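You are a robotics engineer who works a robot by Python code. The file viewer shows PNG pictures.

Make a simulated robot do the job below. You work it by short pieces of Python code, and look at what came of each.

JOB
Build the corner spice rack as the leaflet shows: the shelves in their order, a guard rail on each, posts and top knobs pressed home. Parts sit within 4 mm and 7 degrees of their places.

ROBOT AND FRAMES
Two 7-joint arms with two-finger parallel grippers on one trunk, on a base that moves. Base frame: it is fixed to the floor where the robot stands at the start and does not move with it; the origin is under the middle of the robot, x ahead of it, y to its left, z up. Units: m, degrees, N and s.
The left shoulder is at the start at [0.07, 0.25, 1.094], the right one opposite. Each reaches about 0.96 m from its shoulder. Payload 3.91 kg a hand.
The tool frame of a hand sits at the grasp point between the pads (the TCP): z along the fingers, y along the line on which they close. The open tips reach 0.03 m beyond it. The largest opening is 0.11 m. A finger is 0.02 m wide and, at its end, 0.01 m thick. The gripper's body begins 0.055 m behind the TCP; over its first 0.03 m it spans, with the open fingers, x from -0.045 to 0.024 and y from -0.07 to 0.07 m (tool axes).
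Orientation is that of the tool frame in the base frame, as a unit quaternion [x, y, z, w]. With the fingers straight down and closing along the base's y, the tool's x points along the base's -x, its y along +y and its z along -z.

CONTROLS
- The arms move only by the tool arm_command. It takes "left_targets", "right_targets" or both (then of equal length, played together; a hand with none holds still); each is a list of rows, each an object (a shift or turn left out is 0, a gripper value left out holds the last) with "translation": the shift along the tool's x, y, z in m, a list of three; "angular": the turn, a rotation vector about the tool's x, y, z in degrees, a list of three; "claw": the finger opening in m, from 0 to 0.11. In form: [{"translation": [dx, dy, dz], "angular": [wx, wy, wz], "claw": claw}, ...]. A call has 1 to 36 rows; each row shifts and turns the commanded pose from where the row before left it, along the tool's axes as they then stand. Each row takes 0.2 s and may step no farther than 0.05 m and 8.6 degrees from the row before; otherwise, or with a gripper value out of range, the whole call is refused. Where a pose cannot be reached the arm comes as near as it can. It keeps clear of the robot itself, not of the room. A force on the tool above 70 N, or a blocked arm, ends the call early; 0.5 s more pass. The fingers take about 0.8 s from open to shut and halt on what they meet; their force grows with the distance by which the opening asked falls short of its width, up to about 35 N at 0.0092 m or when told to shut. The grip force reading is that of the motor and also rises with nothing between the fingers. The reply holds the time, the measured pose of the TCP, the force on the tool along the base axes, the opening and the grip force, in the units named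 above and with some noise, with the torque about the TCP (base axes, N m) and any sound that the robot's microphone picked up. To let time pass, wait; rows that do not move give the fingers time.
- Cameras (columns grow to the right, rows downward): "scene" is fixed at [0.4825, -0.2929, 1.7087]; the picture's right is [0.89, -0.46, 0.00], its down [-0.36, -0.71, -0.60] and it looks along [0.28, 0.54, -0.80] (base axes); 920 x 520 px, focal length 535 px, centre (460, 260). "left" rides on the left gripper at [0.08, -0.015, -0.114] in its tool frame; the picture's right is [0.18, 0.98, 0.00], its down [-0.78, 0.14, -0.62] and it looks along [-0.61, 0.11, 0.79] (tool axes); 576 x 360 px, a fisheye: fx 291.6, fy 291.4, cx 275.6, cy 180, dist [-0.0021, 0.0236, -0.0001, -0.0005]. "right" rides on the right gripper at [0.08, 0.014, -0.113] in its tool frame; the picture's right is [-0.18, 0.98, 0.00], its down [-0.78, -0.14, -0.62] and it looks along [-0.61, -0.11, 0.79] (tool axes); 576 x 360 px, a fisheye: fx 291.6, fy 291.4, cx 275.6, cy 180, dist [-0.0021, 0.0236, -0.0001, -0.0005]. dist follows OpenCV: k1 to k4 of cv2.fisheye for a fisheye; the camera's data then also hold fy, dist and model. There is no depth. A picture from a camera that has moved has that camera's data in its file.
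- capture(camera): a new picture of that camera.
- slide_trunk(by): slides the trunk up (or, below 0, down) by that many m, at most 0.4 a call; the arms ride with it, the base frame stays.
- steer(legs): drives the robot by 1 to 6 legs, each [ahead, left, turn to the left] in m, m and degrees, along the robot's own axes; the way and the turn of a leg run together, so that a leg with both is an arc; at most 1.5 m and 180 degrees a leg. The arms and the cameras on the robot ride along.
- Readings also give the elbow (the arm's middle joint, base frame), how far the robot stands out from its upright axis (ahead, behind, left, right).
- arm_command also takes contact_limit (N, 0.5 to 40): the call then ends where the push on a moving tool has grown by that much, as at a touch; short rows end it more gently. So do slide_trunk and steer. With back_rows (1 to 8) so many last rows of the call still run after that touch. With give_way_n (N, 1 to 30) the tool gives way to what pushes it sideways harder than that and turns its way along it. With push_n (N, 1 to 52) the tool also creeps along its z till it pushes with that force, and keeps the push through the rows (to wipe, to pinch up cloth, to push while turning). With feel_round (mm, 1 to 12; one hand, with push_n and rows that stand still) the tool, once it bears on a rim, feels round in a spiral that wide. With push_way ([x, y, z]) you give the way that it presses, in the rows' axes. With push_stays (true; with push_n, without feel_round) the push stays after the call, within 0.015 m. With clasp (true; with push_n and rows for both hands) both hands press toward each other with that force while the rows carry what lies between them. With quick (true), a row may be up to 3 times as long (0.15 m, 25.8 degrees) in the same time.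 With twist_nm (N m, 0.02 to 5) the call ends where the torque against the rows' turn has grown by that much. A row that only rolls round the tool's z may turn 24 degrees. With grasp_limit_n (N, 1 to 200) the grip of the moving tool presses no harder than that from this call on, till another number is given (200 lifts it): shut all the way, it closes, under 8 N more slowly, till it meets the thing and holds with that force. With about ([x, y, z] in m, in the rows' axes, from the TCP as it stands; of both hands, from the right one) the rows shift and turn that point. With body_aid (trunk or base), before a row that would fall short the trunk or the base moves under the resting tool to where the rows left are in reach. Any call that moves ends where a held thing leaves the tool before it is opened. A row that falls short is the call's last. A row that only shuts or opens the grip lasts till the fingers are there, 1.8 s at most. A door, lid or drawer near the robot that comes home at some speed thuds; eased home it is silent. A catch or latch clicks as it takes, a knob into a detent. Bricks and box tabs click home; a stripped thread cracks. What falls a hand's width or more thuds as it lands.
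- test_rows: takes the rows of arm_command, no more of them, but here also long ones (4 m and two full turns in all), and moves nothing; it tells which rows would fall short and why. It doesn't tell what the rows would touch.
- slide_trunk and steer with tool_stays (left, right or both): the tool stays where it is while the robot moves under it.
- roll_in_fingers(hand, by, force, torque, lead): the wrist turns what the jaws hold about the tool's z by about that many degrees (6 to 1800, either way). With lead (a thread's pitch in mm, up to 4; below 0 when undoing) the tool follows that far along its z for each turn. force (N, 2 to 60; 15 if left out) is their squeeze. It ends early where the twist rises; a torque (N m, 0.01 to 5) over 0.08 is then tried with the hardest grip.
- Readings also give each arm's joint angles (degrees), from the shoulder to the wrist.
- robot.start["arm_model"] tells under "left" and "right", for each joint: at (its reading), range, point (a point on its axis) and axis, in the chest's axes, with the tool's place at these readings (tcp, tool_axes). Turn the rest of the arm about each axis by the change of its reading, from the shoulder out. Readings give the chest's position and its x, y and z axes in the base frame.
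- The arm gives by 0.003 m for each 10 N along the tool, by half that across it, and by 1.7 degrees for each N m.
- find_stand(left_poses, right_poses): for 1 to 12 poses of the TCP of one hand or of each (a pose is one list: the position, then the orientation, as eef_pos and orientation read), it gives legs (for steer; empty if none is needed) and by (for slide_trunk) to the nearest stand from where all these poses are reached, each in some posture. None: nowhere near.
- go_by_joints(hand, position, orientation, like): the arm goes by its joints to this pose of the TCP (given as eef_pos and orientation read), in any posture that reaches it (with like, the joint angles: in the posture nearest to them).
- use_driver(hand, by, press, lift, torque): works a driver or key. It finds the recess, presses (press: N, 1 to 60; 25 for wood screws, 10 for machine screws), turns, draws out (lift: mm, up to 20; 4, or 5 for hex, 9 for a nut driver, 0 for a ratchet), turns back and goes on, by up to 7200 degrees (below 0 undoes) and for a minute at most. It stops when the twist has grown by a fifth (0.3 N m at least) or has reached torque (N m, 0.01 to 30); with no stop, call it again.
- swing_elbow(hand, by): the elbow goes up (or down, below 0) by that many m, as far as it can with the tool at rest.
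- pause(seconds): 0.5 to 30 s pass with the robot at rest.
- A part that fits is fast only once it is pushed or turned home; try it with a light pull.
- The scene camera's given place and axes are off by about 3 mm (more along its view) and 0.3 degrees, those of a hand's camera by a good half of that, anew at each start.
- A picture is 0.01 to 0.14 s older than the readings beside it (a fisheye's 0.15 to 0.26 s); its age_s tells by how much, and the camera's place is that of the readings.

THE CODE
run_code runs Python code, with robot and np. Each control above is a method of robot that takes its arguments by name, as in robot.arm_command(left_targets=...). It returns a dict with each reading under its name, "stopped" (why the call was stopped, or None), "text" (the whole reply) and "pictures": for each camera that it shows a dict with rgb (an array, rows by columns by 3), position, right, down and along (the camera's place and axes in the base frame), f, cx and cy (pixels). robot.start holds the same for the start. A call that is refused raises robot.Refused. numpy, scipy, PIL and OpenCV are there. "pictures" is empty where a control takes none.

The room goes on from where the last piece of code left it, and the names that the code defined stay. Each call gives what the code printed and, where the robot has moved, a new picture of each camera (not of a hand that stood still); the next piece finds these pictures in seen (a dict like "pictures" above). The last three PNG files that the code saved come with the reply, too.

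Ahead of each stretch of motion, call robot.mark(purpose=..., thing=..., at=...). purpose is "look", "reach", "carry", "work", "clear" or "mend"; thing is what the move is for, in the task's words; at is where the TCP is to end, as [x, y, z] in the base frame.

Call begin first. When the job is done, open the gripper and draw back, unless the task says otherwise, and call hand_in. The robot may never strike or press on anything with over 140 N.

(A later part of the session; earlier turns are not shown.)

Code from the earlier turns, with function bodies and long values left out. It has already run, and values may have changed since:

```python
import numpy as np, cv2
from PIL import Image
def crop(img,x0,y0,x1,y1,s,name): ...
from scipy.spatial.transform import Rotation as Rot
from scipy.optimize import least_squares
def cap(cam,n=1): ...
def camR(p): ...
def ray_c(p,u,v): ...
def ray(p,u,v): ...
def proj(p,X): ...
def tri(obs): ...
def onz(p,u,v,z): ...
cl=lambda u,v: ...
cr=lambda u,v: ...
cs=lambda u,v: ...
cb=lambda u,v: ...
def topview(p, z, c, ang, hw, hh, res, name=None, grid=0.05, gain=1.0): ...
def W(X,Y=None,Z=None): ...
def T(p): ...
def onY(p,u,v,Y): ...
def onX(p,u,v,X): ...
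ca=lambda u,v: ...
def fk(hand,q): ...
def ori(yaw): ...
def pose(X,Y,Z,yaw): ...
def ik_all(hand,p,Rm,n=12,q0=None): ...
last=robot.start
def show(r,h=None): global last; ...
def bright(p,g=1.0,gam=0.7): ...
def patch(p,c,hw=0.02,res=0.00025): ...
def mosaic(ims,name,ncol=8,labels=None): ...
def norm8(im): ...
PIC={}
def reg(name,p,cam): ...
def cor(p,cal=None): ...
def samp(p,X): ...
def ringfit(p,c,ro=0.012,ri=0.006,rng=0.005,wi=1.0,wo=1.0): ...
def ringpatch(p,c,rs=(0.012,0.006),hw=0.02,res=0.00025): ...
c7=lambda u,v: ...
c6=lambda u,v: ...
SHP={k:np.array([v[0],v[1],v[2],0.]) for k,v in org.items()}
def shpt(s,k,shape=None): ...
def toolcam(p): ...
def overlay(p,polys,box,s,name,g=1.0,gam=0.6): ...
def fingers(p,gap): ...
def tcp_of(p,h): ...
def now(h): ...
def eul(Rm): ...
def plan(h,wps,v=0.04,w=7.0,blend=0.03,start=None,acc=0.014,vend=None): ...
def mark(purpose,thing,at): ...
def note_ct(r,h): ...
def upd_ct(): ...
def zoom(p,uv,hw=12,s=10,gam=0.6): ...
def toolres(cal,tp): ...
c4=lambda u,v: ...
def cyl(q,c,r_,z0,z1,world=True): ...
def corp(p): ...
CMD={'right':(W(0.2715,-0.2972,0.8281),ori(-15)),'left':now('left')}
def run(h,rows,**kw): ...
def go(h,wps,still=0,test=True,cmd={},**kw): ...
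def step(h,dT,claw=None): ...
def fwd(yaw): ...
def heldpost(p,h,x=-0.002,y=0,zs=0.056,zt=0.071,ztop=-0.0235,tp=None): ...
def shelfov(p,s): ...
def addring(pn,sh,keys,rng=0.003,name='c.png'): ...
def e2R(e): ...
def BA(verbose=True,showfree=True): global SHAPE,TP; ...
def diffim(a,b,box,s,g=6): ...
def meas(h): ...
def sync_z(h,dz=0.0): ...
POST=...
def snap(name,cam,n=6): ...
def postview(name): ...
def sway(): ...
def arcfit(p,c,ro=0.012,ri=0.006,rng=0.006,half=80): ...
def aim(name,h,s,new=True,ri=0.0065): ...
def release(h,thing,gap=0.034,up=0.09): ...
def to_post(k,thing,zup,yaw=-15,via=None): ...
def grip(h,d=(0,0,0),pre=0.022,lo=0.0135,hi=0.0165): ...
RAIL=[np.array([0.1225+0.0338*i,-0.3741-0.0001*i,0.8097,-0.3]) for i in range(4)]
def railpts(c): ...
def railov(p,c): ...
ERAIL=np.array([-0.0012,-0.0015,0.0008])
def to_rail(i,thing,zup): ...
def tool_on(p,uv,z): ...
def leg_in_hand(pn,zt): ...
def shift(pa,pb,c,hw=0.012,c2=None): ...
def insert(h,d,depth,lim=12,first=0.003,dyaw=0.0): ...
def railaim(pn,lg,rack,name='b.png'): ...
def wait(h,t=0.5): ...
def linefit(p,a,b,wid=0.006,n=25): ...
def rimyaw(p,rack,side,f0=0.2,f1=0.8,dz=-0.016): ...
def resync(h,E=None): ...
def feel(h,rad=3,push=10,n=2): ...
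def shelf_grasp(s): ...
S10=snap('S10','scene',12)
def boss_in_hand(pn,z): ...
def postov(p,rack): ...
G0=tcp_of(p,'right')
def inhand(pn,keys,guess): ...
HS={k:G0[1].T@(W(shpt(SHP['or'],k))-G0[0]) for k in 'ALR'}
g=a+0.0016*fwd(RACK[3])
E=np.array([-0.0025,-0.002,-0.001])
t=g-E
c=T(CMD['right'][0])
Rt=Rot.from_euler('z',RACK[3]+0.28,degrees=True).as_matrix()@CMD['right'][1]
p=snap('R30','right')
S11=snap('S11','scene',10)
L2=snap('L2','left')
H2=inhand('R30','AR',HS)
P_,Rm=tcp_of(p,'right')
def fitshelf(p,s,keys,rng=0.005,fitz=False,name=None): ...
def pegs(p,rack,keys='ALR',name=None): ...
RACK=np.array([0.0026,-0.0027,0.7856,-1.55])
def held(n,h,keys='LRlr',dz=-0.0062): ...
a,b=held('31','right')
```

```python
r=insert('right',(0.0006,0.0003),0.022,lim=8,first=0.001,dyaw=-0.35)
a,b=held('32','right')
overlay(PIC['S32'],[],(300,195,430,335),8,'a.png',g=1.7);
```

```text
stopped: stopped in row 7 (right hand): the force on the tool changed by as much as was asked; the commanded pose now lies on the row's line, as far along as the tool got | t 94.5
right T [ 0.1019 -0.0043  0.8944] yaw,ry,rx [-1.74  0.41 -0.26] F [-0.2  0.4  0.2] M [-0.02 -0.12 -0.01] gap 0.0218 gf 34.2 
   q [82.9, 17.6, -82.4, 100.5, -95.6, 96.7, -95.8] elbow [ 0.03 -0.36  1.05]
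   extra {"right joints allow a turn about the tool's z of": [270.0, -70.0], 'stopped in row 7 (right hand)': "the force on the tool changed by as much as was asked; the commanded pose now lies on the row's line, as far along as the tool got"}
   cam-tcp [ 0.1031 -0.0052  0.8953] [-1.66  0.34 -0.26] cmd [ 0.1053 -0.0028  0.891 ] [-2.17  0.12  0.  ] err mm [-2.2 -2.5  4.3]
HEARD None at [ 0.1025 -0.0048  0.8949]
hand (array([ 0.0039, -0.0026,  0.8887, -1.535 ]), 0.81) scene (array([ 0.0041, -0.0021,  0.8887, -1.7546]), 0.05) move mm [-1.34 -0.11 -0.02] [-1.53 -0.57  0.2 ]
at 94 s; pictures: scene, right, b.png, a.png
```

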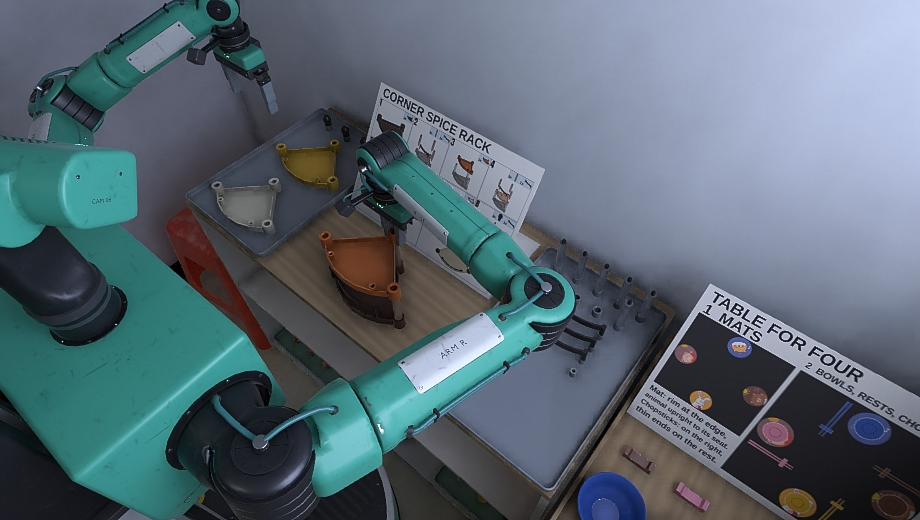

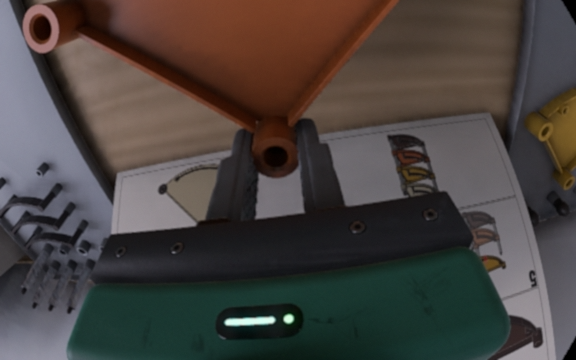

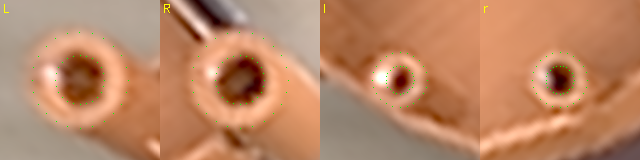

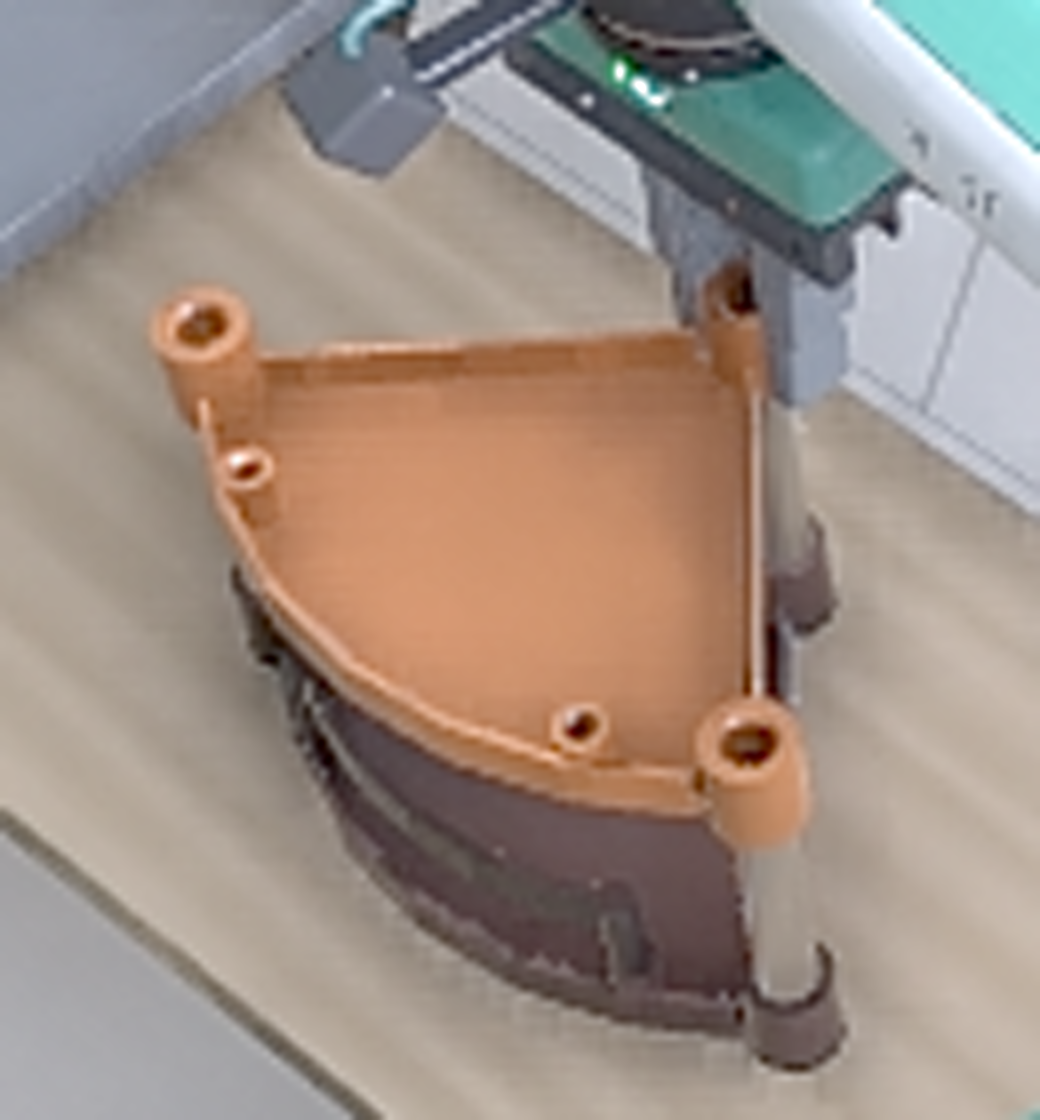

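```python
release('right','orange shelf',0.04,0.1)
E0=meas('right')-T(CMD['right'][0]); print(E0)
p=snap('R33','right'); print(fitshelf(p,np.array([0.003,-0.0027,0.889,-1.6]),'AR',fitz=True))
r=robot.slide_trunk(by=0.1); show(r); sway()
CMD['right']=(CMD['right'][0]+[0,0,0.1],CMD['right'][1])
print(meas('right')-T(CMD['right'][0]))
ETRAY=np.array([-0.0005,-0.003,0.0015])
def to_post(k,thing,zup=None,yaw=-15,via=None):
    c=T(CMD['right'][0]); t=np.r_[POST[k],0.8295]-ETRAY; y0=eul(CMD['right'][1])[0]
    mark('reach',thing,t+ETRAY)
    w=[(via or (0.12,-0.28,max(0.95,(zup or c[2])-0.02)),yaw+0.3*(y0-yaw),0.034),((t[0],t[1],0.94),yaw),(t,yaw)]; b=[0.1,0.04]
    if zup: w=[((c[0],c[1],zup),CMD['right'][1])]+w; b=[0.04]+b
    return go('right',w,blend=b,still=2,v=0.045,vend=0.009)
r=to_post('pf3','post 4')
Image.fromarray(postview('R34')).save('a.png'); print(meas('right'))
S=snap('S34','scene',10); print(fitshelf(S,np.array([0.003,-0.0027,0.889,-1.6]),'ALRlr',name='b.png'))
```

```text
stopped: None | t 95.0
right T [ 0.1008 -0.0055  0.894 ] yaw,ry,rx [-1.74  0.44 -0.37] F [ 1.5 -0.8 -0.5] M [0.   0.01 0.03] gap 0.04 gf 0.0 
   q [82.9, 17.6, -82.4, 100.7, -95.5, 96.7, -95.7] elbow [ 0.03 -0.37  1.05]
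   extra {'left_mean force': [0.28, -0.09, -0.1], 'right_mean force': [-0.03, -0.02, -0.31], "right joints allow a turn about the tool's z of": [270.0, -70.0]}
   cam-tcp [ 0.1025 -0.0057  0.8955] [-1.66  0.36 -0.31] cmd [ 0.1053 -0.0028  0.894 ] [-2.17  0.12  0.  ] err mm [-2.8 -2.9  1.5]
[-0.0036 -0.0028  0.0007]
(array([ 0.0034, -0.0026,  0.8896, -1.5839]), 0.0)
stopped: None | t 96.8
left T [0.1214 0.4069 1.1284] yaw,ry,rx [ 0.37  0.16 -0.2 ] F [ 0.3 -0.3 -0.9] M [-0.02  0.01  0.03] gap 0.1097 gf 0.0 
   q [77.9, 63.3, -54.5, 101.2, 89.2, -115.2, 36.0] elbow [-0.17  0.58  1.16]
right T [ 0.1015 -0.0045  0.9935] yaw,ry,rx [-1.74  0.41 -0.26] F [ 0.8 -0.1  0.1] M [-0.01  0.01  0.  ] gap 0.04 gf 0.1 
   q [82.7, 17.7, -82.5, 100.7, -95.7, 96.6, -95.7] elbow [ 0.03 -0.37  1.15]
chest [-0.4216 -0.0166  1.1927] [[0.911, 0.4124, -0.0042], [-0.4124, 0.911, -0.0016], [0.0032, 0.0031, 1.0]] left [0.1214 0.4069 1.1284] [0.202, 0.1535, 24.3]
[-0.0037 -0.0019 -0.0001]
stopped: None | t 101.3
right T [ 0.2685 -0.4482  0.8299] yaw,ry,rx [-14.36  -0.03  -0.25] F [ 0.2  0.1 -0.5] M [-0.01  0.01 -0.02] gap 0.034 gf 0.0 
   q [70.8, 47.8, -83.0, 66.7, -99.3, 78.1, -146.1] elbow [-0.08 -0.55  1.1 ]
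   extra {'left_mean force': [-0.19, -0.07, 0.4], 'right_mean force': [-0.1, -0.1, 0.08], "right joints allow a turn about the tool's z of": [320.0, -20.0]}
   cam-tcp [ 0.2681 -0.4489  0.8302] [-14.4   -0.05  -0.25] cmd [ 0.2697 -0.4471  0.828 ] [-15.   0.  -0.] err mm [-1.6 -1.8  2.2]
[ 0.2683 -0.4486  0.83  ]
(array([ 0.0033, -0.0029,  0.889 , -1.6679]), 0.05)
at 101 s; pictures: scene, right, left, a.png, b.png
```

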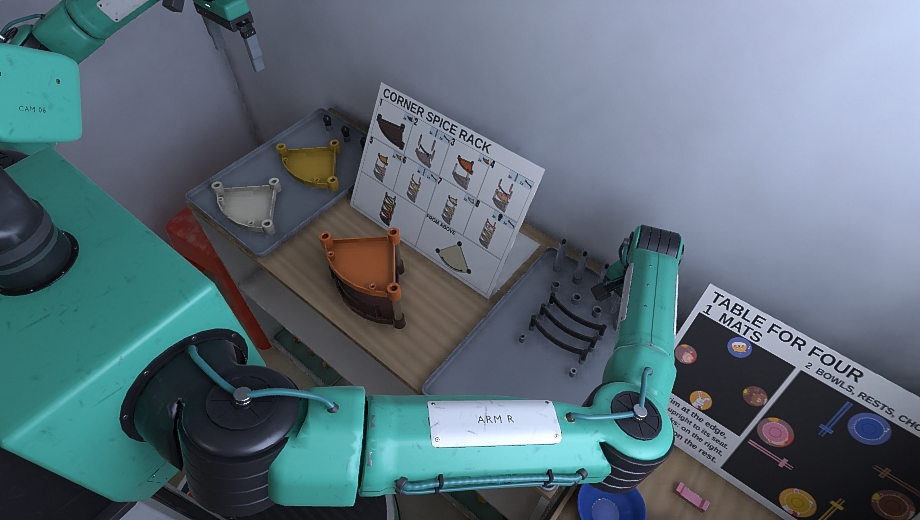

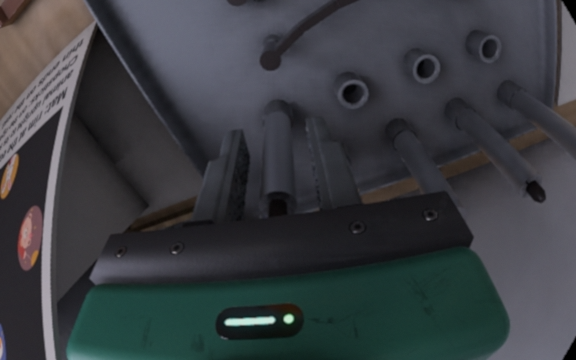

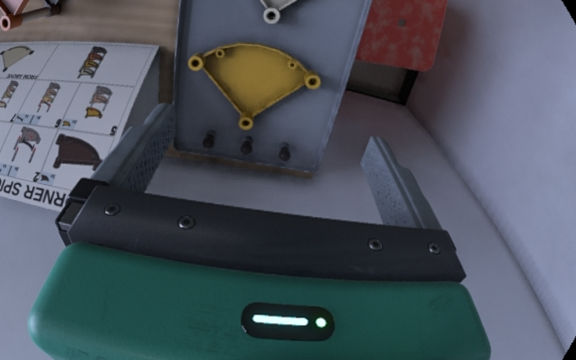

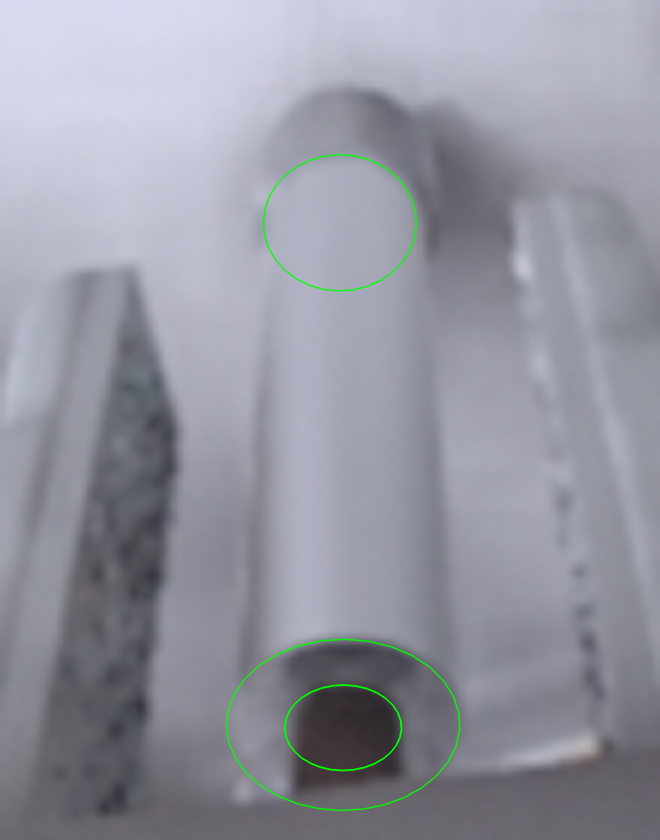

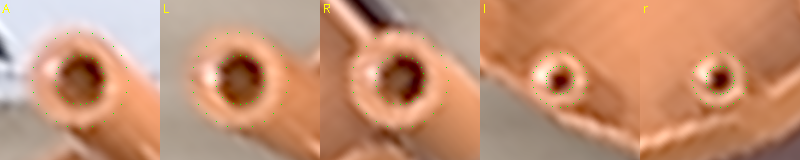

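```python
RACK=np.array([0.0033,-0.0028,0.889,-1.65])
def carry_post(key,thing,E,yaw=-15):
    s=shpt(RACK,key); t=np.r_[s[:2],s[2]+0.075]-E; c=T(CMD['right'][0])
    mark('carry',thing,(s[0],s[1],s[2]+0.051))
    zt=s[2]+0.115
    via=(0.10,-0.25,zt+0.005) if key!='R' else (0.08,-0.21,zt+0.005)
    r=go('right',[((c[0],c[1],0.93),CMD['right'][1]),(via,yaw),((t[0],t[1],zt),yaw),(t,yaw)],blend=[0.055,0.08,0.033],still=2,vend=0.008)
    return s
def shut(h,lo=0.0135,hi=0.0165):
    r=run(h,[{'claw':0.0}]); assert lo<last[h+'_finger_gap']<hi; print('grasp at',meas(h))
shut('right')
s=carry_post('L','post 4 to the left socket of the orange shelf',np.array([-0.005,-0.002,0]))
d,im=aim('R35','right',s); mosaic([im],'a.png'); print(fitshelf(PIC['R35'],RACK,'Rlr',fitz=True))
```

```text
stopped: None | t 101.9
right T [ 0.2681 -0.4473  0.8292] yaw,ry,rx [-14.36   0.11  -0.32] F [-0.2  0.5  0.3] M [-0.01  0.    0.  ] gap 0.0148 gf 35.1 
   q [70.8, 47.7, -83.0, 66.6, -99.3, 78.2, -146.1] elbow [-0.08 -0.55  1.1 ]
   extra {'left_mean force': [0.01, 0.09, 0.34], 'right_mean force': [-0.2, 0.08, 0.22], "right joints allow a turn about the tool's z of": [320.0, -20.0]}
   cam-tcp [ 0.2684 -0.4487  0.8293] [-14.53  -0.02  -0.41] cmd [ 0.2697 -0.4471  0.828 ] [-15.   0.  -0.] err mm [-1.3 -1.6  1.3]
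grasp at [ 0.2683 -0.448   0.8293]
stopped: None | t 107.8
right T [0.0062 0.0928 0.9643] yaw,ry,rx [-14.36   0.    -0.36] F [ 0.7 -0.1 -0.8] M [-0.02 -0.    0.  ] gap 0.0148 gf 35.2 
   q [80.9, 4.4, -86.7, 103.8, -98.4, 94.9, -66.4] elbow [ 0.04 -0.28  1.13]
   extra {'left_mean force': [-0.21, -0.02, 0.02], 'right_mean force': [0.08, -0.14, -0.4], "right joints allow a turn about the tool's z of": [240.0, -100.0]}
   cam-tcp [0.0065 0.0914 0.9637] [-14.4   -0.04  -0.21] cmd [0.0111 0.0947 0.964 ] [-15.   0.  -0.] err mm [-4.6 -3.3 -0.3]
R35 socket [0.0054 0.0921 0.889 ] expected [0.0061 0.0927 0.889 ] axis [0.0063 0.0918 0.904 ] move mm [-1.   0.2]
(array([ 0.003 , -0.0037,  0.8884, -1.5861]), 0.03)
at 108 s; pictures: scene, right, a.png
```

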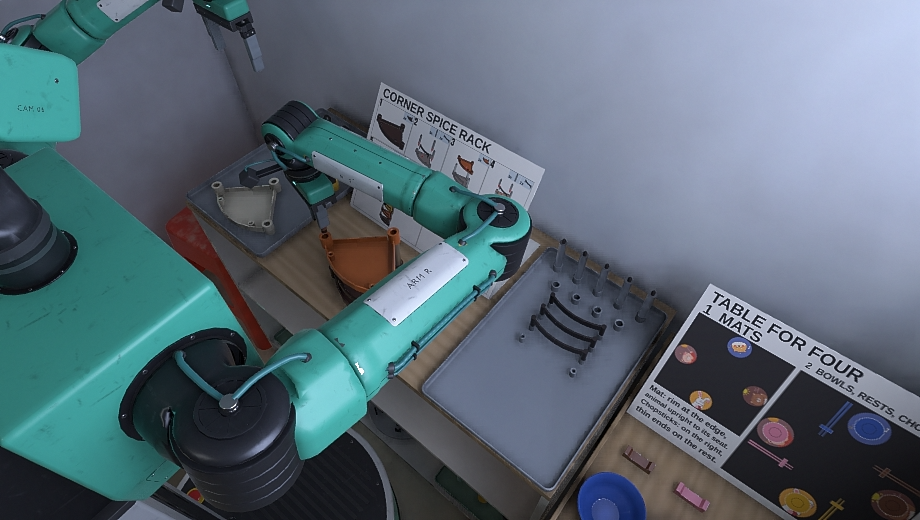

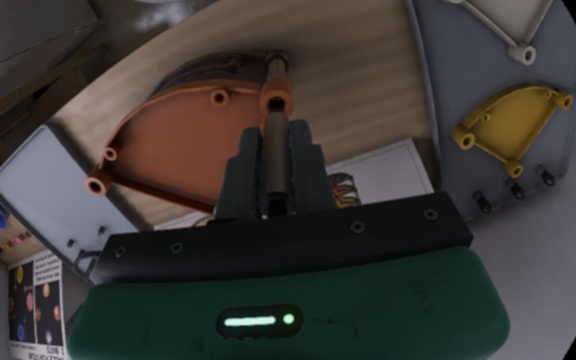

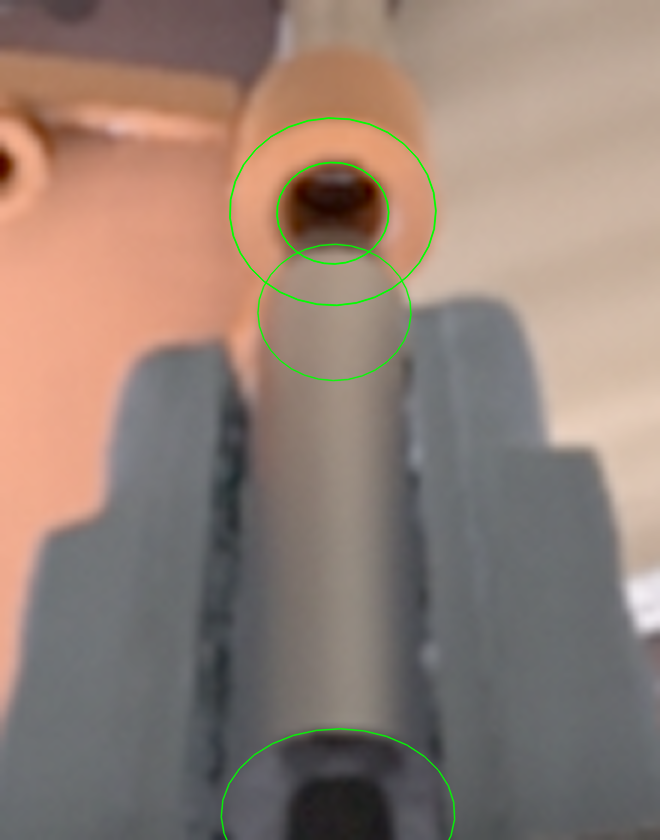

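```python
mark('work','press post 4 home',(s[0],s[1],s[2]+0.051))
r=insert('right',(-0.0012,0.0003),0.034)
im0=postview('R36')
if r.get('heard')=='snap' and abs(meas('right')[2]-s[2]-0.051)<0.003:
    release('right','post 4')
    ETRAY=np.array([-0.0007,-0.0026,0.0018])
    r=to_post('pb4','post 5',zup=1.05,yaw=-25)
    mosaic([im0,postview('R37')],'a.png'); print(meas('right'))
else: mosaic([im0],'a.png')
```

```text
stopped: stopped in row 9 (right hand): the force on the tool changed by as much as was asked; the commanded pose now lies on the row's line, as far along as the tool got | t 110.2
right T [0.0058 0.0932 0.9401] yaw,ry,rx [-14.48  -0.15   0.07] F [0.9 1.8 0.5] M [ 0.06 -0.01  0.05] gap 0.0148 gf 34.8 
   q [79.1, 4.6, -88.6, 103.6, -100.8, 92.9, -66.7] elbow [ 0.04 -0.28  1.11]
   extra {"right joints allow a turn about the tool's z of": [240.0, -100.0], 'heard': 'snap', 'stopped in row 9 (right hand)': "the force on the tool changed by as much as was asked; the commanded pose now lies on the row's line, as far along as the tool got"}
   cam-tcp [0.0044 0.0916 0.94  ] [-14.39  -0.12   0.04] cmd [0.0099 0.095  0.93  ] [-15.   0.  -0.] err mm [-5.4 -3.4 10. ]
HEARD snap at [0.0051 0.0924 0.9401]
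stopped: None | t 110.8
right T [0.0044 0.0917 0.9395] yaw,ry,rx [-14.36   0.33  -0.25] F [ 0.7 -0.7 -0.5] M [ 0.04 -0.03 -0.02] gap 0.034 gf 0.0 
   q [79.1, 4.5, -88.6, 103.5, -100.3, 93.2, -66.7] elbow [ 0.04 -0.28  1.11]
   extra {'left_mean force': [-0.05, 0.09, -0.41], 'right_mean force': [-0.33, 0.43, 0.27], "right joints allow a turn about the tool's z of": [240.0, -100.0]}
   cam-tcp [0.0048 0.0919 0.9393] [-14.24   0.24  -0.37] cmd [0.0099 0.095  0.9391] [-15.   0.  -0.] err mm [-5.1 -3.1  0.2]
stopped: None | t 116.5
right T [ 0.3131 -0.4754  0.8298] yaw,ry,rx [-24.8    0.29  -0.37] F [ 0.2 -1.1  0.7] M [-0.02 -0.   -0.01] gap 0.034 gf 0.0 
   q [72.8, 40.7, -82.9, 49.3, -97.3, 78.4, -146.3] elbow [-0.05 -0.51  1.1 ]
   extra {'left_mean force': [-0.16, 0.28, -0.24], 'right_mean force': [0.28, -0.21, 0.21], "right joints allow a turn about the tool's z of": [320.0, -20.0]}
   cam-tcp [ 0.3145 -0.4751  0.8286] [-24.7    0.18  -0.23] cmd [ 0.3161 -0.4726  0.8277] [-25.   0.  -0.] err mm [-1.6 -2.5  0.9]
[ 0.3138 -0.4752  0.8292]
at 117 s; pictures: scene, right, a.png
```

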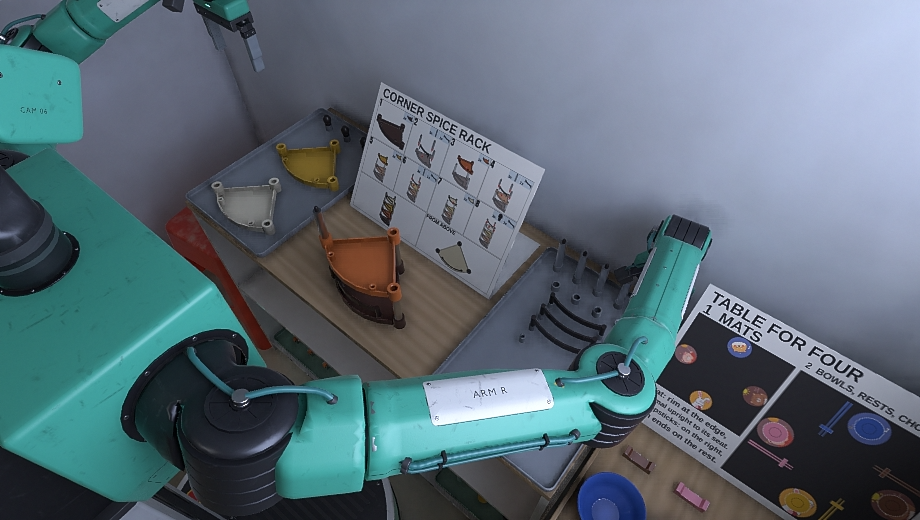

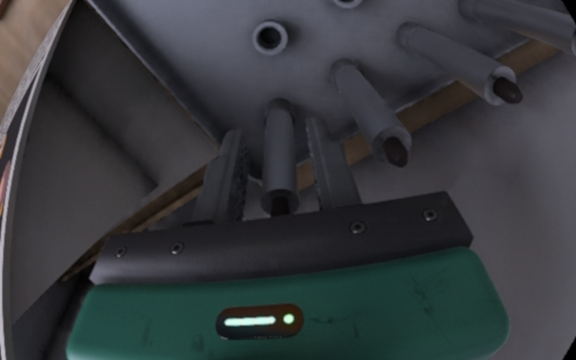

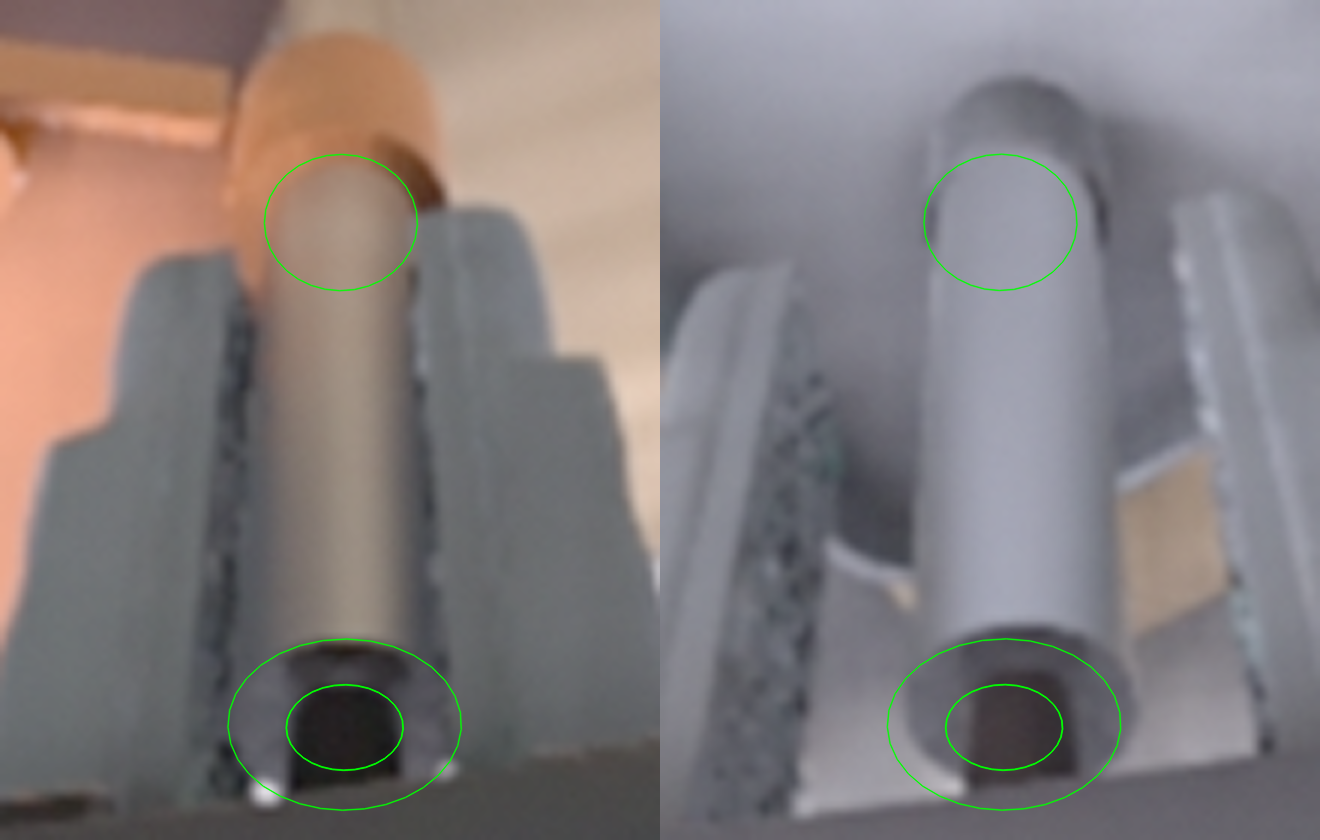

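```python
grip('right',(0.001,0.0007,0)); print(meas('right'))
s=carry_post('A','post 5 to the corner socket of the orange shelf',np.array([-0.0035,-0.0022,0]))
d,im=aim('R38','right',s); mosaic([im],'a.png')
```

```text
stopped: None | t 117.2
right T [ 0.3136 -0.4736  0.8304] yaw,ry,rx [-24.8    0.29  -0.37] F [ 0.6 -0.5  0.7] M [-0.03 -0.06  0.03] gap 0.015 gf 34.8 
   q [72.8, 40.7, -83.0, 49.8, -97.4, 78.4, -145.9] elbow [-0.05 -0.51  1.1 ]
   extra {"right joints allow a turn about the tool's z of": [320.0, -20.0]}
   cam-tcp [ 0.3147 -0.4738  0.829 ] [-24.71   0.17  -0.23] cmd [ 0.3155 -0.4715  0.8277] [-25.   0.  -0.] err mm [-0.8 -2.3  1.3]
[ 0.3141 -0.4737  0.8297]
stopped: None | t 122.5
right T [ 0.0987 -0.0048  0.9644] yaw,ry,rx [-14.48   0.01  -0.36] F [-0.4 -0.2 -0.9] M [-0.01 -0.02  0.02] gap 0.015 gf 35.5 
   q [82.6, 18.0, -86.5, 101.2, -96.8, 92.9, -82.4] elbow [ 0.03 -0.37  1.14]
   extra {'left_mean force': [-0.05, -0.22, 0.06], 'right_mean force': [-0.27, 0.08, -0.34], "right joints allow a turn about the tool's z of": [260.0, -90.0]}
   cam-tcp [ 0.0989 -0.0051  0.9628] [-14.52   0.11  -0.34] cmd [ 0.1023 -0.0034  0.964 ] [-15.   0.  -0.] err mm [-3.4 -1.8 -1.2]
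R38 socket [ 0.0994 -0.006   0.889 ] expected [ 0.0988 -0.0056  0.889 ] axis [ 0.0987 -0.0053  0.9036] move mm [ 0.7 -0.6]
at 123 s; pictures: scene, right, a.png
```

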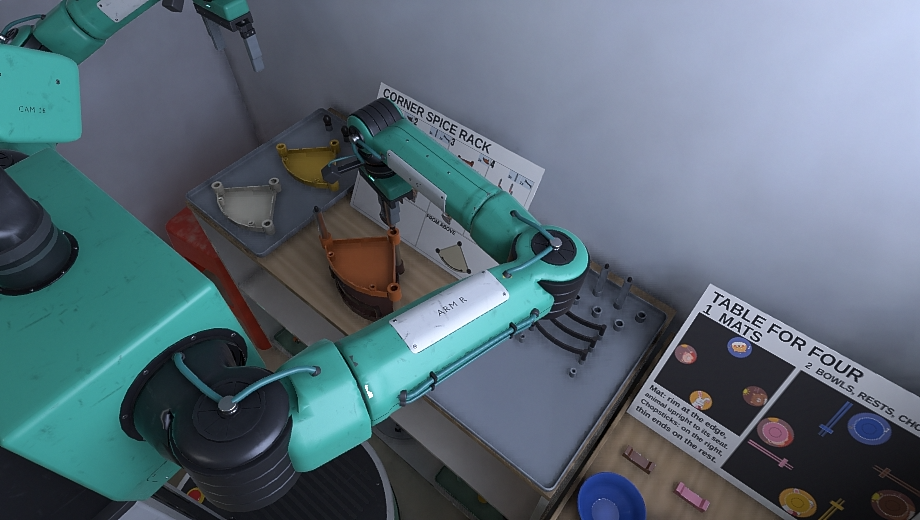

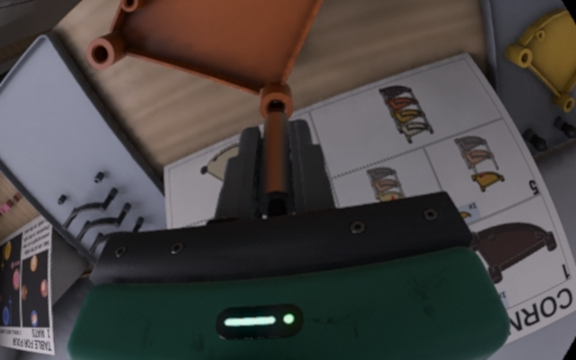

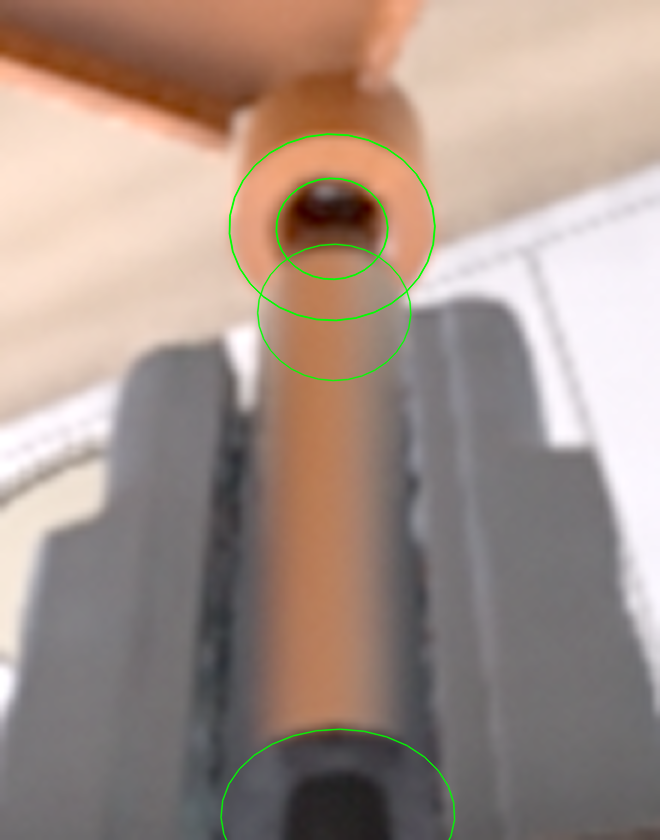

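```python
def press_next(n,d,s,nxt,yaw=-20,tag=''):
    mark('work','press post %d home'%n,(s[0],s[1],s[2]+0.051))
    r=insert('right',d,0.034)
    im0=postview('Rp%d'%n)
    ok=r.get('heard')=='snap' and abs(meas('right')[2]-s[2]-0.051)<0.003
    if ok and nxt:
        release('right','post %d'%n)
        r=to_post(nxt,'post %d'%(n+1),zup=s[2]+0.16,yaw=yaw)
        mosaic([im0,postview('Rg%d'%(n+1))],'a.png'); print(meas('right'))
    else: mosaic([im0],'a.png')
    return ok
ETRAY=np.array([-0.0008,-0.003,0.0016])
for k in ['pb0','pb1','pb2','pb3']: POST[k]=(POST[k][0]-0.001,POST[k][1]+0.001)
print(press_next(5,(0.0005,-0.0004),s,'pb3'))
```

```text
stopped: stopped in row 9 (right hand): the force on the tool changed by as much as was asked; the commanded pose now lies on the row's line, as far along as the tool got | t 124.9
right T [ 0.0979 -0.0053  0.9388] yaw,ry,rx [-14.6    0.18  -0.18] F [0.9 1.6 0.3] M [0.11 0.04 0.  ] gap 0.015 gf 35.3 
   q [80.7, 18.3, -87.8, 100.8, -98.9, 90.9, -82.9] elbow [ 0.03 -0.38  1.13]
   extra {"right joints allow a turn about the tool's z of": [260.0, -90.0], 'heard': 'snap', 'stopped in row 9 (right hand)': "the force on the tool changed by as much as was asked; the commanded pose now lies on the row's line, as far along as the tool got"}
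   cam-tcp [ 0.0986 -0.0063  0.9401] [-14.56   0.09   0.03] cmd [ 0.1028 -0.0038  0.93  ] [-15.   0.  -0.] err mm [-4.2 -2.5 10.1]
HEARD snap at [ 0.0983 -0.0058  0.9395]
stopped: None | t 125.9
right T [ 0.0983 -0.0069  0.9385] yaw,ry,rx [-14.6    0.18  -0.18] F [ 1.  -0.1 -0.3] M [ 0.01 -0.01  0.01] gap 0.034 gf 0.1 
   q [80.7, 18.3, -87.8, 100.9, -98.9, 90.9, -82.8] elbow [ 0.03 -0.38  1.13]
   extra {'left_mean force': [0.06, 0.15, -0.01], 'right_mean force': [0.01, 0.62, 0.18], "right joints allow a turn about the tool's z of": [260.0, -90.0]}
   cam-tcp [ 0.098  -0.0067  0.9401] [-14.58   0.14  -0.02] cmd [ 0.1028 -0.0038  0.9386] [-15.   0.  -0.] err mm [-4.8 -3.   1.6]
stopped: None | t 131.0
right T [ 0.3146 -0.4239  0.8297] yaw,ry,rx [-19.64   0.23  -0.28] F [ 0.1  0.2 -0.3] M [-0.01  0.02  0.01] gap 0.034 gf 0.0 
   q [73.1, 39.1, -83.8, 54.6, -98.5, 78.7, -144.2] elbow [-0.05 -0.5   1.1 ]
   extra {'left_mean force': [0.2, -0.17, -0.23], 'right_mean force': [0.0, -0.07, -0.08], "right joints allow a turn about the tool's z of": [320.0, -20.0]}
   cam-tcp [ 0.3146 -0.4243  0.8301] [-19.73   0.17  -0.38] cmd [ 0.3155 -0.4212  0.8279] [-20.   0.  -0.] err mm [-0.9 -3.1  2.2]
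[ 0.3146 -0.4241  0.8299]
True
at 131 s; pictures: scene, right, a.png
```

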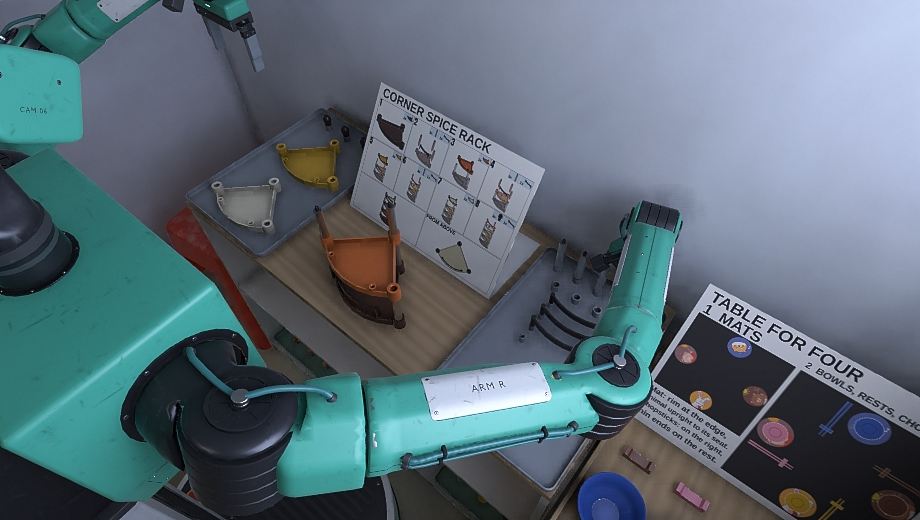

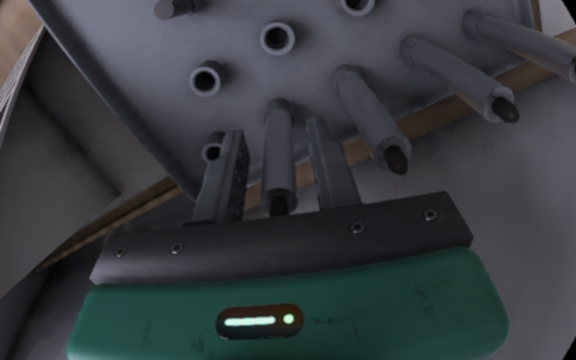

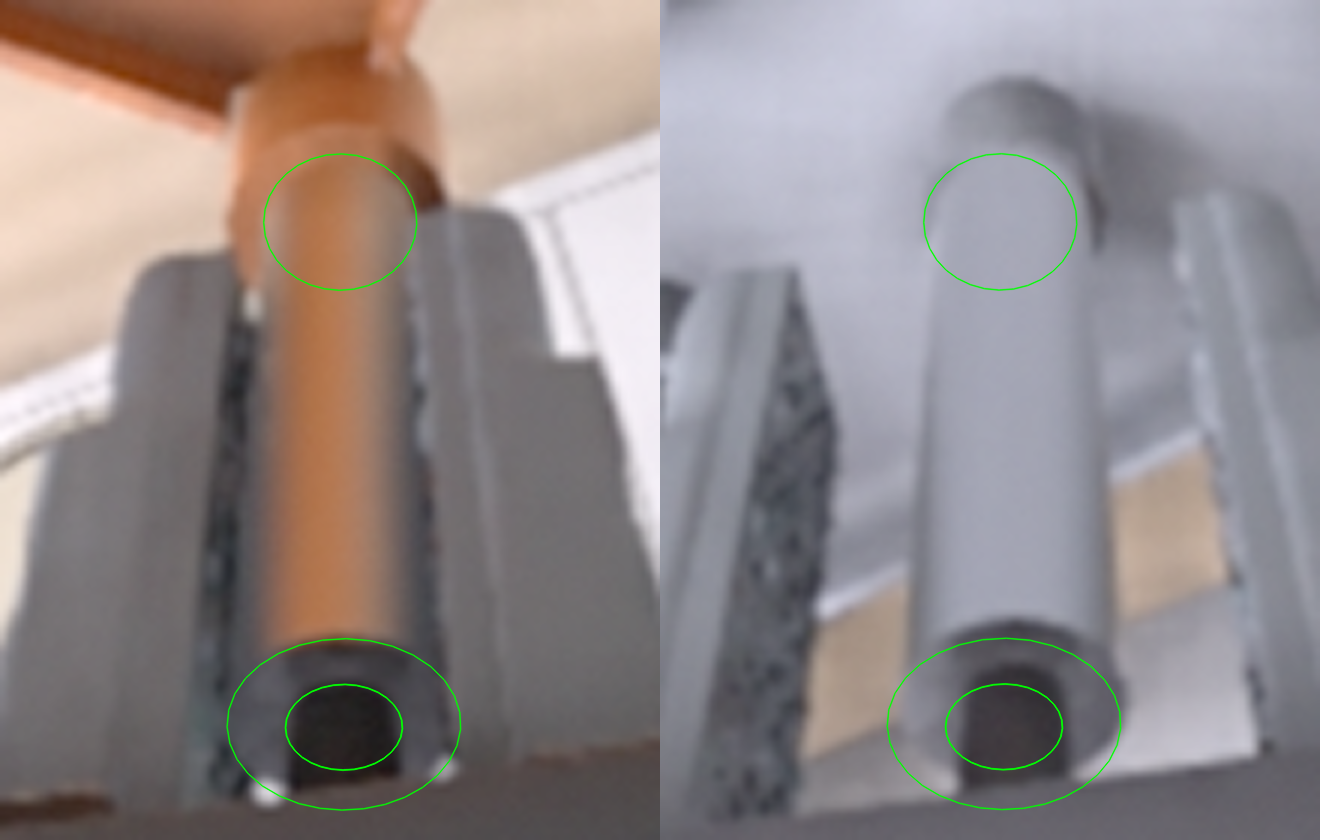

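```python
grip('right',(0.0015,0.0004,0.0003)); print(meas('right'))
RACK[:2]=(0.0028,-0.0035)
s=carry_post('R','post 6 to the right socket of the orange shelf',np.array([-0.003,-0.0028,0]))
d,im=aim('R39','right',s); mosaic([im],'a.png')
```

```text
stopped: None | t 131.7
right T [ 0.314  -0.4224  0.8313] yaw,ry,rx [-19.64   0.13  -0.32] F [1.2 0.1 1.3] M [ 0.07 -0.04  0.01] gap 0.0153 gf 34.9 
   q [73.0, 39.3, -83.8, 55.1, -98.5, 78.6, -143.9] elbow [-0.04 -0.51  1.1 ]
   extra {"right joints allow a turn about the tool's z of": [320.0, -20.0]}
   cam-tcp [ 0.3131 -0.4231  0.8302] [-19.8    0.04  -0.34] cmd [ 0.3142 -0.4203  0.8276] [-20.   0.  -0.] err mm [-1.1 -2.8  2.6]
[ 0.3136 -0.4228  0.8308]
stopped: None | t 136.0
right T [-0.0015 -0.0999  0.9653] yaw,ry,rx [-14.71   0.04  -0.11] F [-1.1  0.4 -0.1] M [0.02 0.04 0.04] gap 0.0152 gf 35.1 
   q [80.1, 33.4, -85.2, 125.5, -97.3, 94.3, -73.4] elbow [-0.01 -0.47  1.13]
   extra {'left_mean force': [0.15, -0.27, 0.49], 'right_mean force': [-0.01, -0.14, -0.08], "right joints allow a turn about the tool's z of": [250.0, -90.0]}
   cam-tcp [-0.0005 -0.0993  0.9666] [-14.76  -0.08  -0.16] cmd [ 0.003  -0.0962  0.964 ] [-15.   0.  -0.] err mm [-3.6 -3.1  2.6]
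R39 socket [-0.0005 -0.0987  0.889 ] expected [ 0.    -0.099  0.889] axis [-0.001  -0.0997  0.9059] move mm [0.5 1. ]
at 136 s; pictures: scene, right, a.png
```

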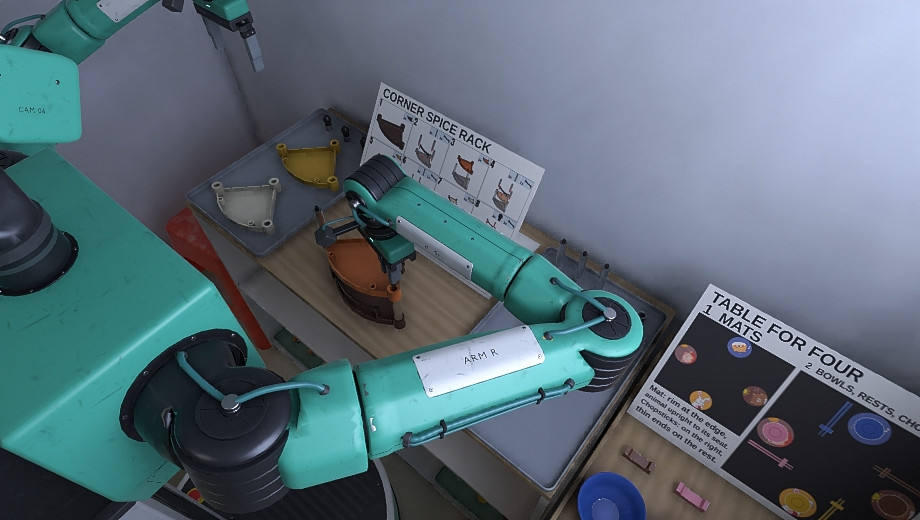

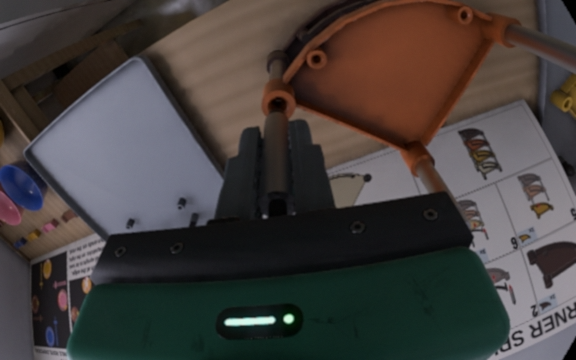

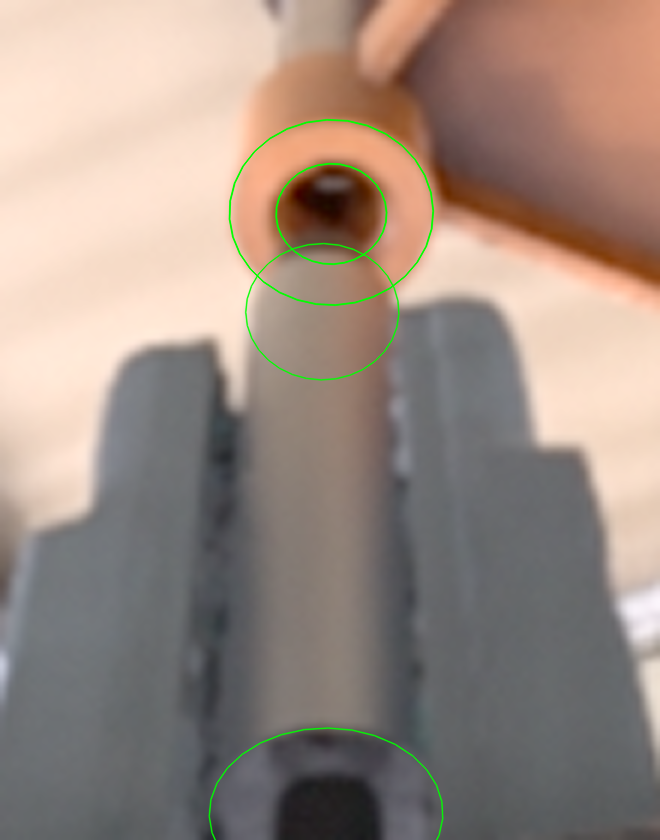

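```python
ok=press_next(6,(-0.001,0.0012),s,None); print(ok, fitshelf(PIC['Rp6'],RACK,'lr'))
def to_rail(i,thing,zup,yaw=-90.75):
    c=T(CMD['right'][0]); g=np.array([RAIL[i][0]-0.0128,RAIL[i][1]+0.0003,0.822]); t=g-ERAIL
    mark('reach',thing,g)
    return go('right',[((c[0],c[1],zup),CMD['right'][1]),((0.5*(t[0]+c[0]),-0.24,zup-0.01),-55),((t[0],t[1],0.90),yaw,0.022),(t,yaw)],blend=[0.03,0.06,0.04],still=2,v=0.045,w=8,vend=0.009)
if ok:
    release('right','post 6')
    ERAIL=np.array([-0.0003,-0.0035,0.001])
    r=to_rail(1,'guard rail 2',s[2]+0.16)
    p=snap('R40','right'); print(meas('right'),leg_in_hand('R40',meas('right')[2]-0.8097))
    overlay(p,railov(p,RAIL[1])+fingers(p,0.024),(200,0,420,230),4,'b.png',g=1.5)
    S=snap('S40','scene',10); print(fitshelf(S,RACK,'lr'),pegs(S,RACK))
```

```text
stopped: stopped in row 9 (right hand): the force on the tool changed by as much as was asked; the commanded pose now lies on the row's line, as far along as the tool got | t 138.4
right T [-0.0014 -0.0979  0.9399] yaw,ry,rx [-14.71  -0.22  -0.08] F [2.1 1.3 2.1] M [-0.01 -0.04  0.  ] gap 0.0152 gf 34.8 
   q [77.8, 33.4, -87.1, 125.1, -101.0, 92.6, -73.7] elbow [-0.01 -0.47  1.12]
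   extra {"right joints allow a turn about the tool's z of": [250.0, -100.0], 'heard': 'snap', 'stopped in row 9 (right hand)': "the force on the tool changed by as much as was asked; the commanded pose now lies on the row's line, as far along as the tool got"}
   cam-tcp [-0.0015 -0.0982  0.9409] [-14.74  -0.22  -0.07] cmd [ 0.002 -0.095  0.93 ] [-15.   0.  -0.] err mm [-3.5 -3.2 10.9]
HEARD snap at [-0.0015 -0.098   0.9404]
True (array([ 0.003 , -0.0033,  0.889 , -1.9925]), 0.14)
stopped: None | t 138.9
right T [-0.0017 -0.0986  0.9399] yaw,ry,rx [-14.71   0.26  -0.39] F [-0.3  0.  -0.5] M [-0.01  0.02 -0.01] gap 0.0341 gf 0.1 
   q [77.8, 33.2, -87.2, 124.8, -100.6, 92.9, -73.8] elbow [-0.01 -0.47  1.12]
   extra {'left_mean force': [-0.27, -0.14, 0.03], 'right_mean force': [0.5, 0.53, 1.37], "right joints allow a turn about the tool's z of": [250.0, -100.0]}
   cam-tcp [-0.0029 -0.0986  0.94  ] [-14.75   0.25  -0.45] cmd [ 0.002  -0.095   0.9389] [-15.   0.  -0.] err mm [-5.  -3.6  1.1]
stopped: None | t 143.0
right T [ 0.1417 -0.373   0.8256] yaw,ry,rx [-90.33   0.1   -0.48] F [-0.2  0.5 -0.2] M [ 0.04 -0.02  0.01] gap 0.024 gf 0.0 
   q [67.6, 58.4, -85.9, 98.6, -104.5, 77.2, -47.8] elbow [-0.14 -0.6   1.11]
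   extra {'left_mean force': [-0.12, -0.19, 0.66], 'right_mean force': [0.57, -0.2, 0.0], "right joints allow a turn about the tool's z of": [220.0, -120.0]}
   cam-tcp [ 0.1425 -0.3746  0.8242] [-90.41   0.08  -0.45] cmd [ 0.1438 -0.3704  0.821 ] [-90.75   0.    -0.  ] err mm [-1.3 -4.2  3.2]
[ 0.1421 -0.3738  0.8249] (array([0.0595, 0.0129, 0.0152]), array([ 0.1553, -0.3144,  0.8092]))
(array([ 0.0037, -0.0038,  0.889 , -2.0628]), 0.02) {'A': array([ 0.0949, -0.0041,  0.9665]), 'L': array([0.006 , 0.0912, 0.9665]), 'R': array([ 0.0002, -0.0994,  0.9665])}
at 143 s; pictures: scene, right, a.png, b.png
```

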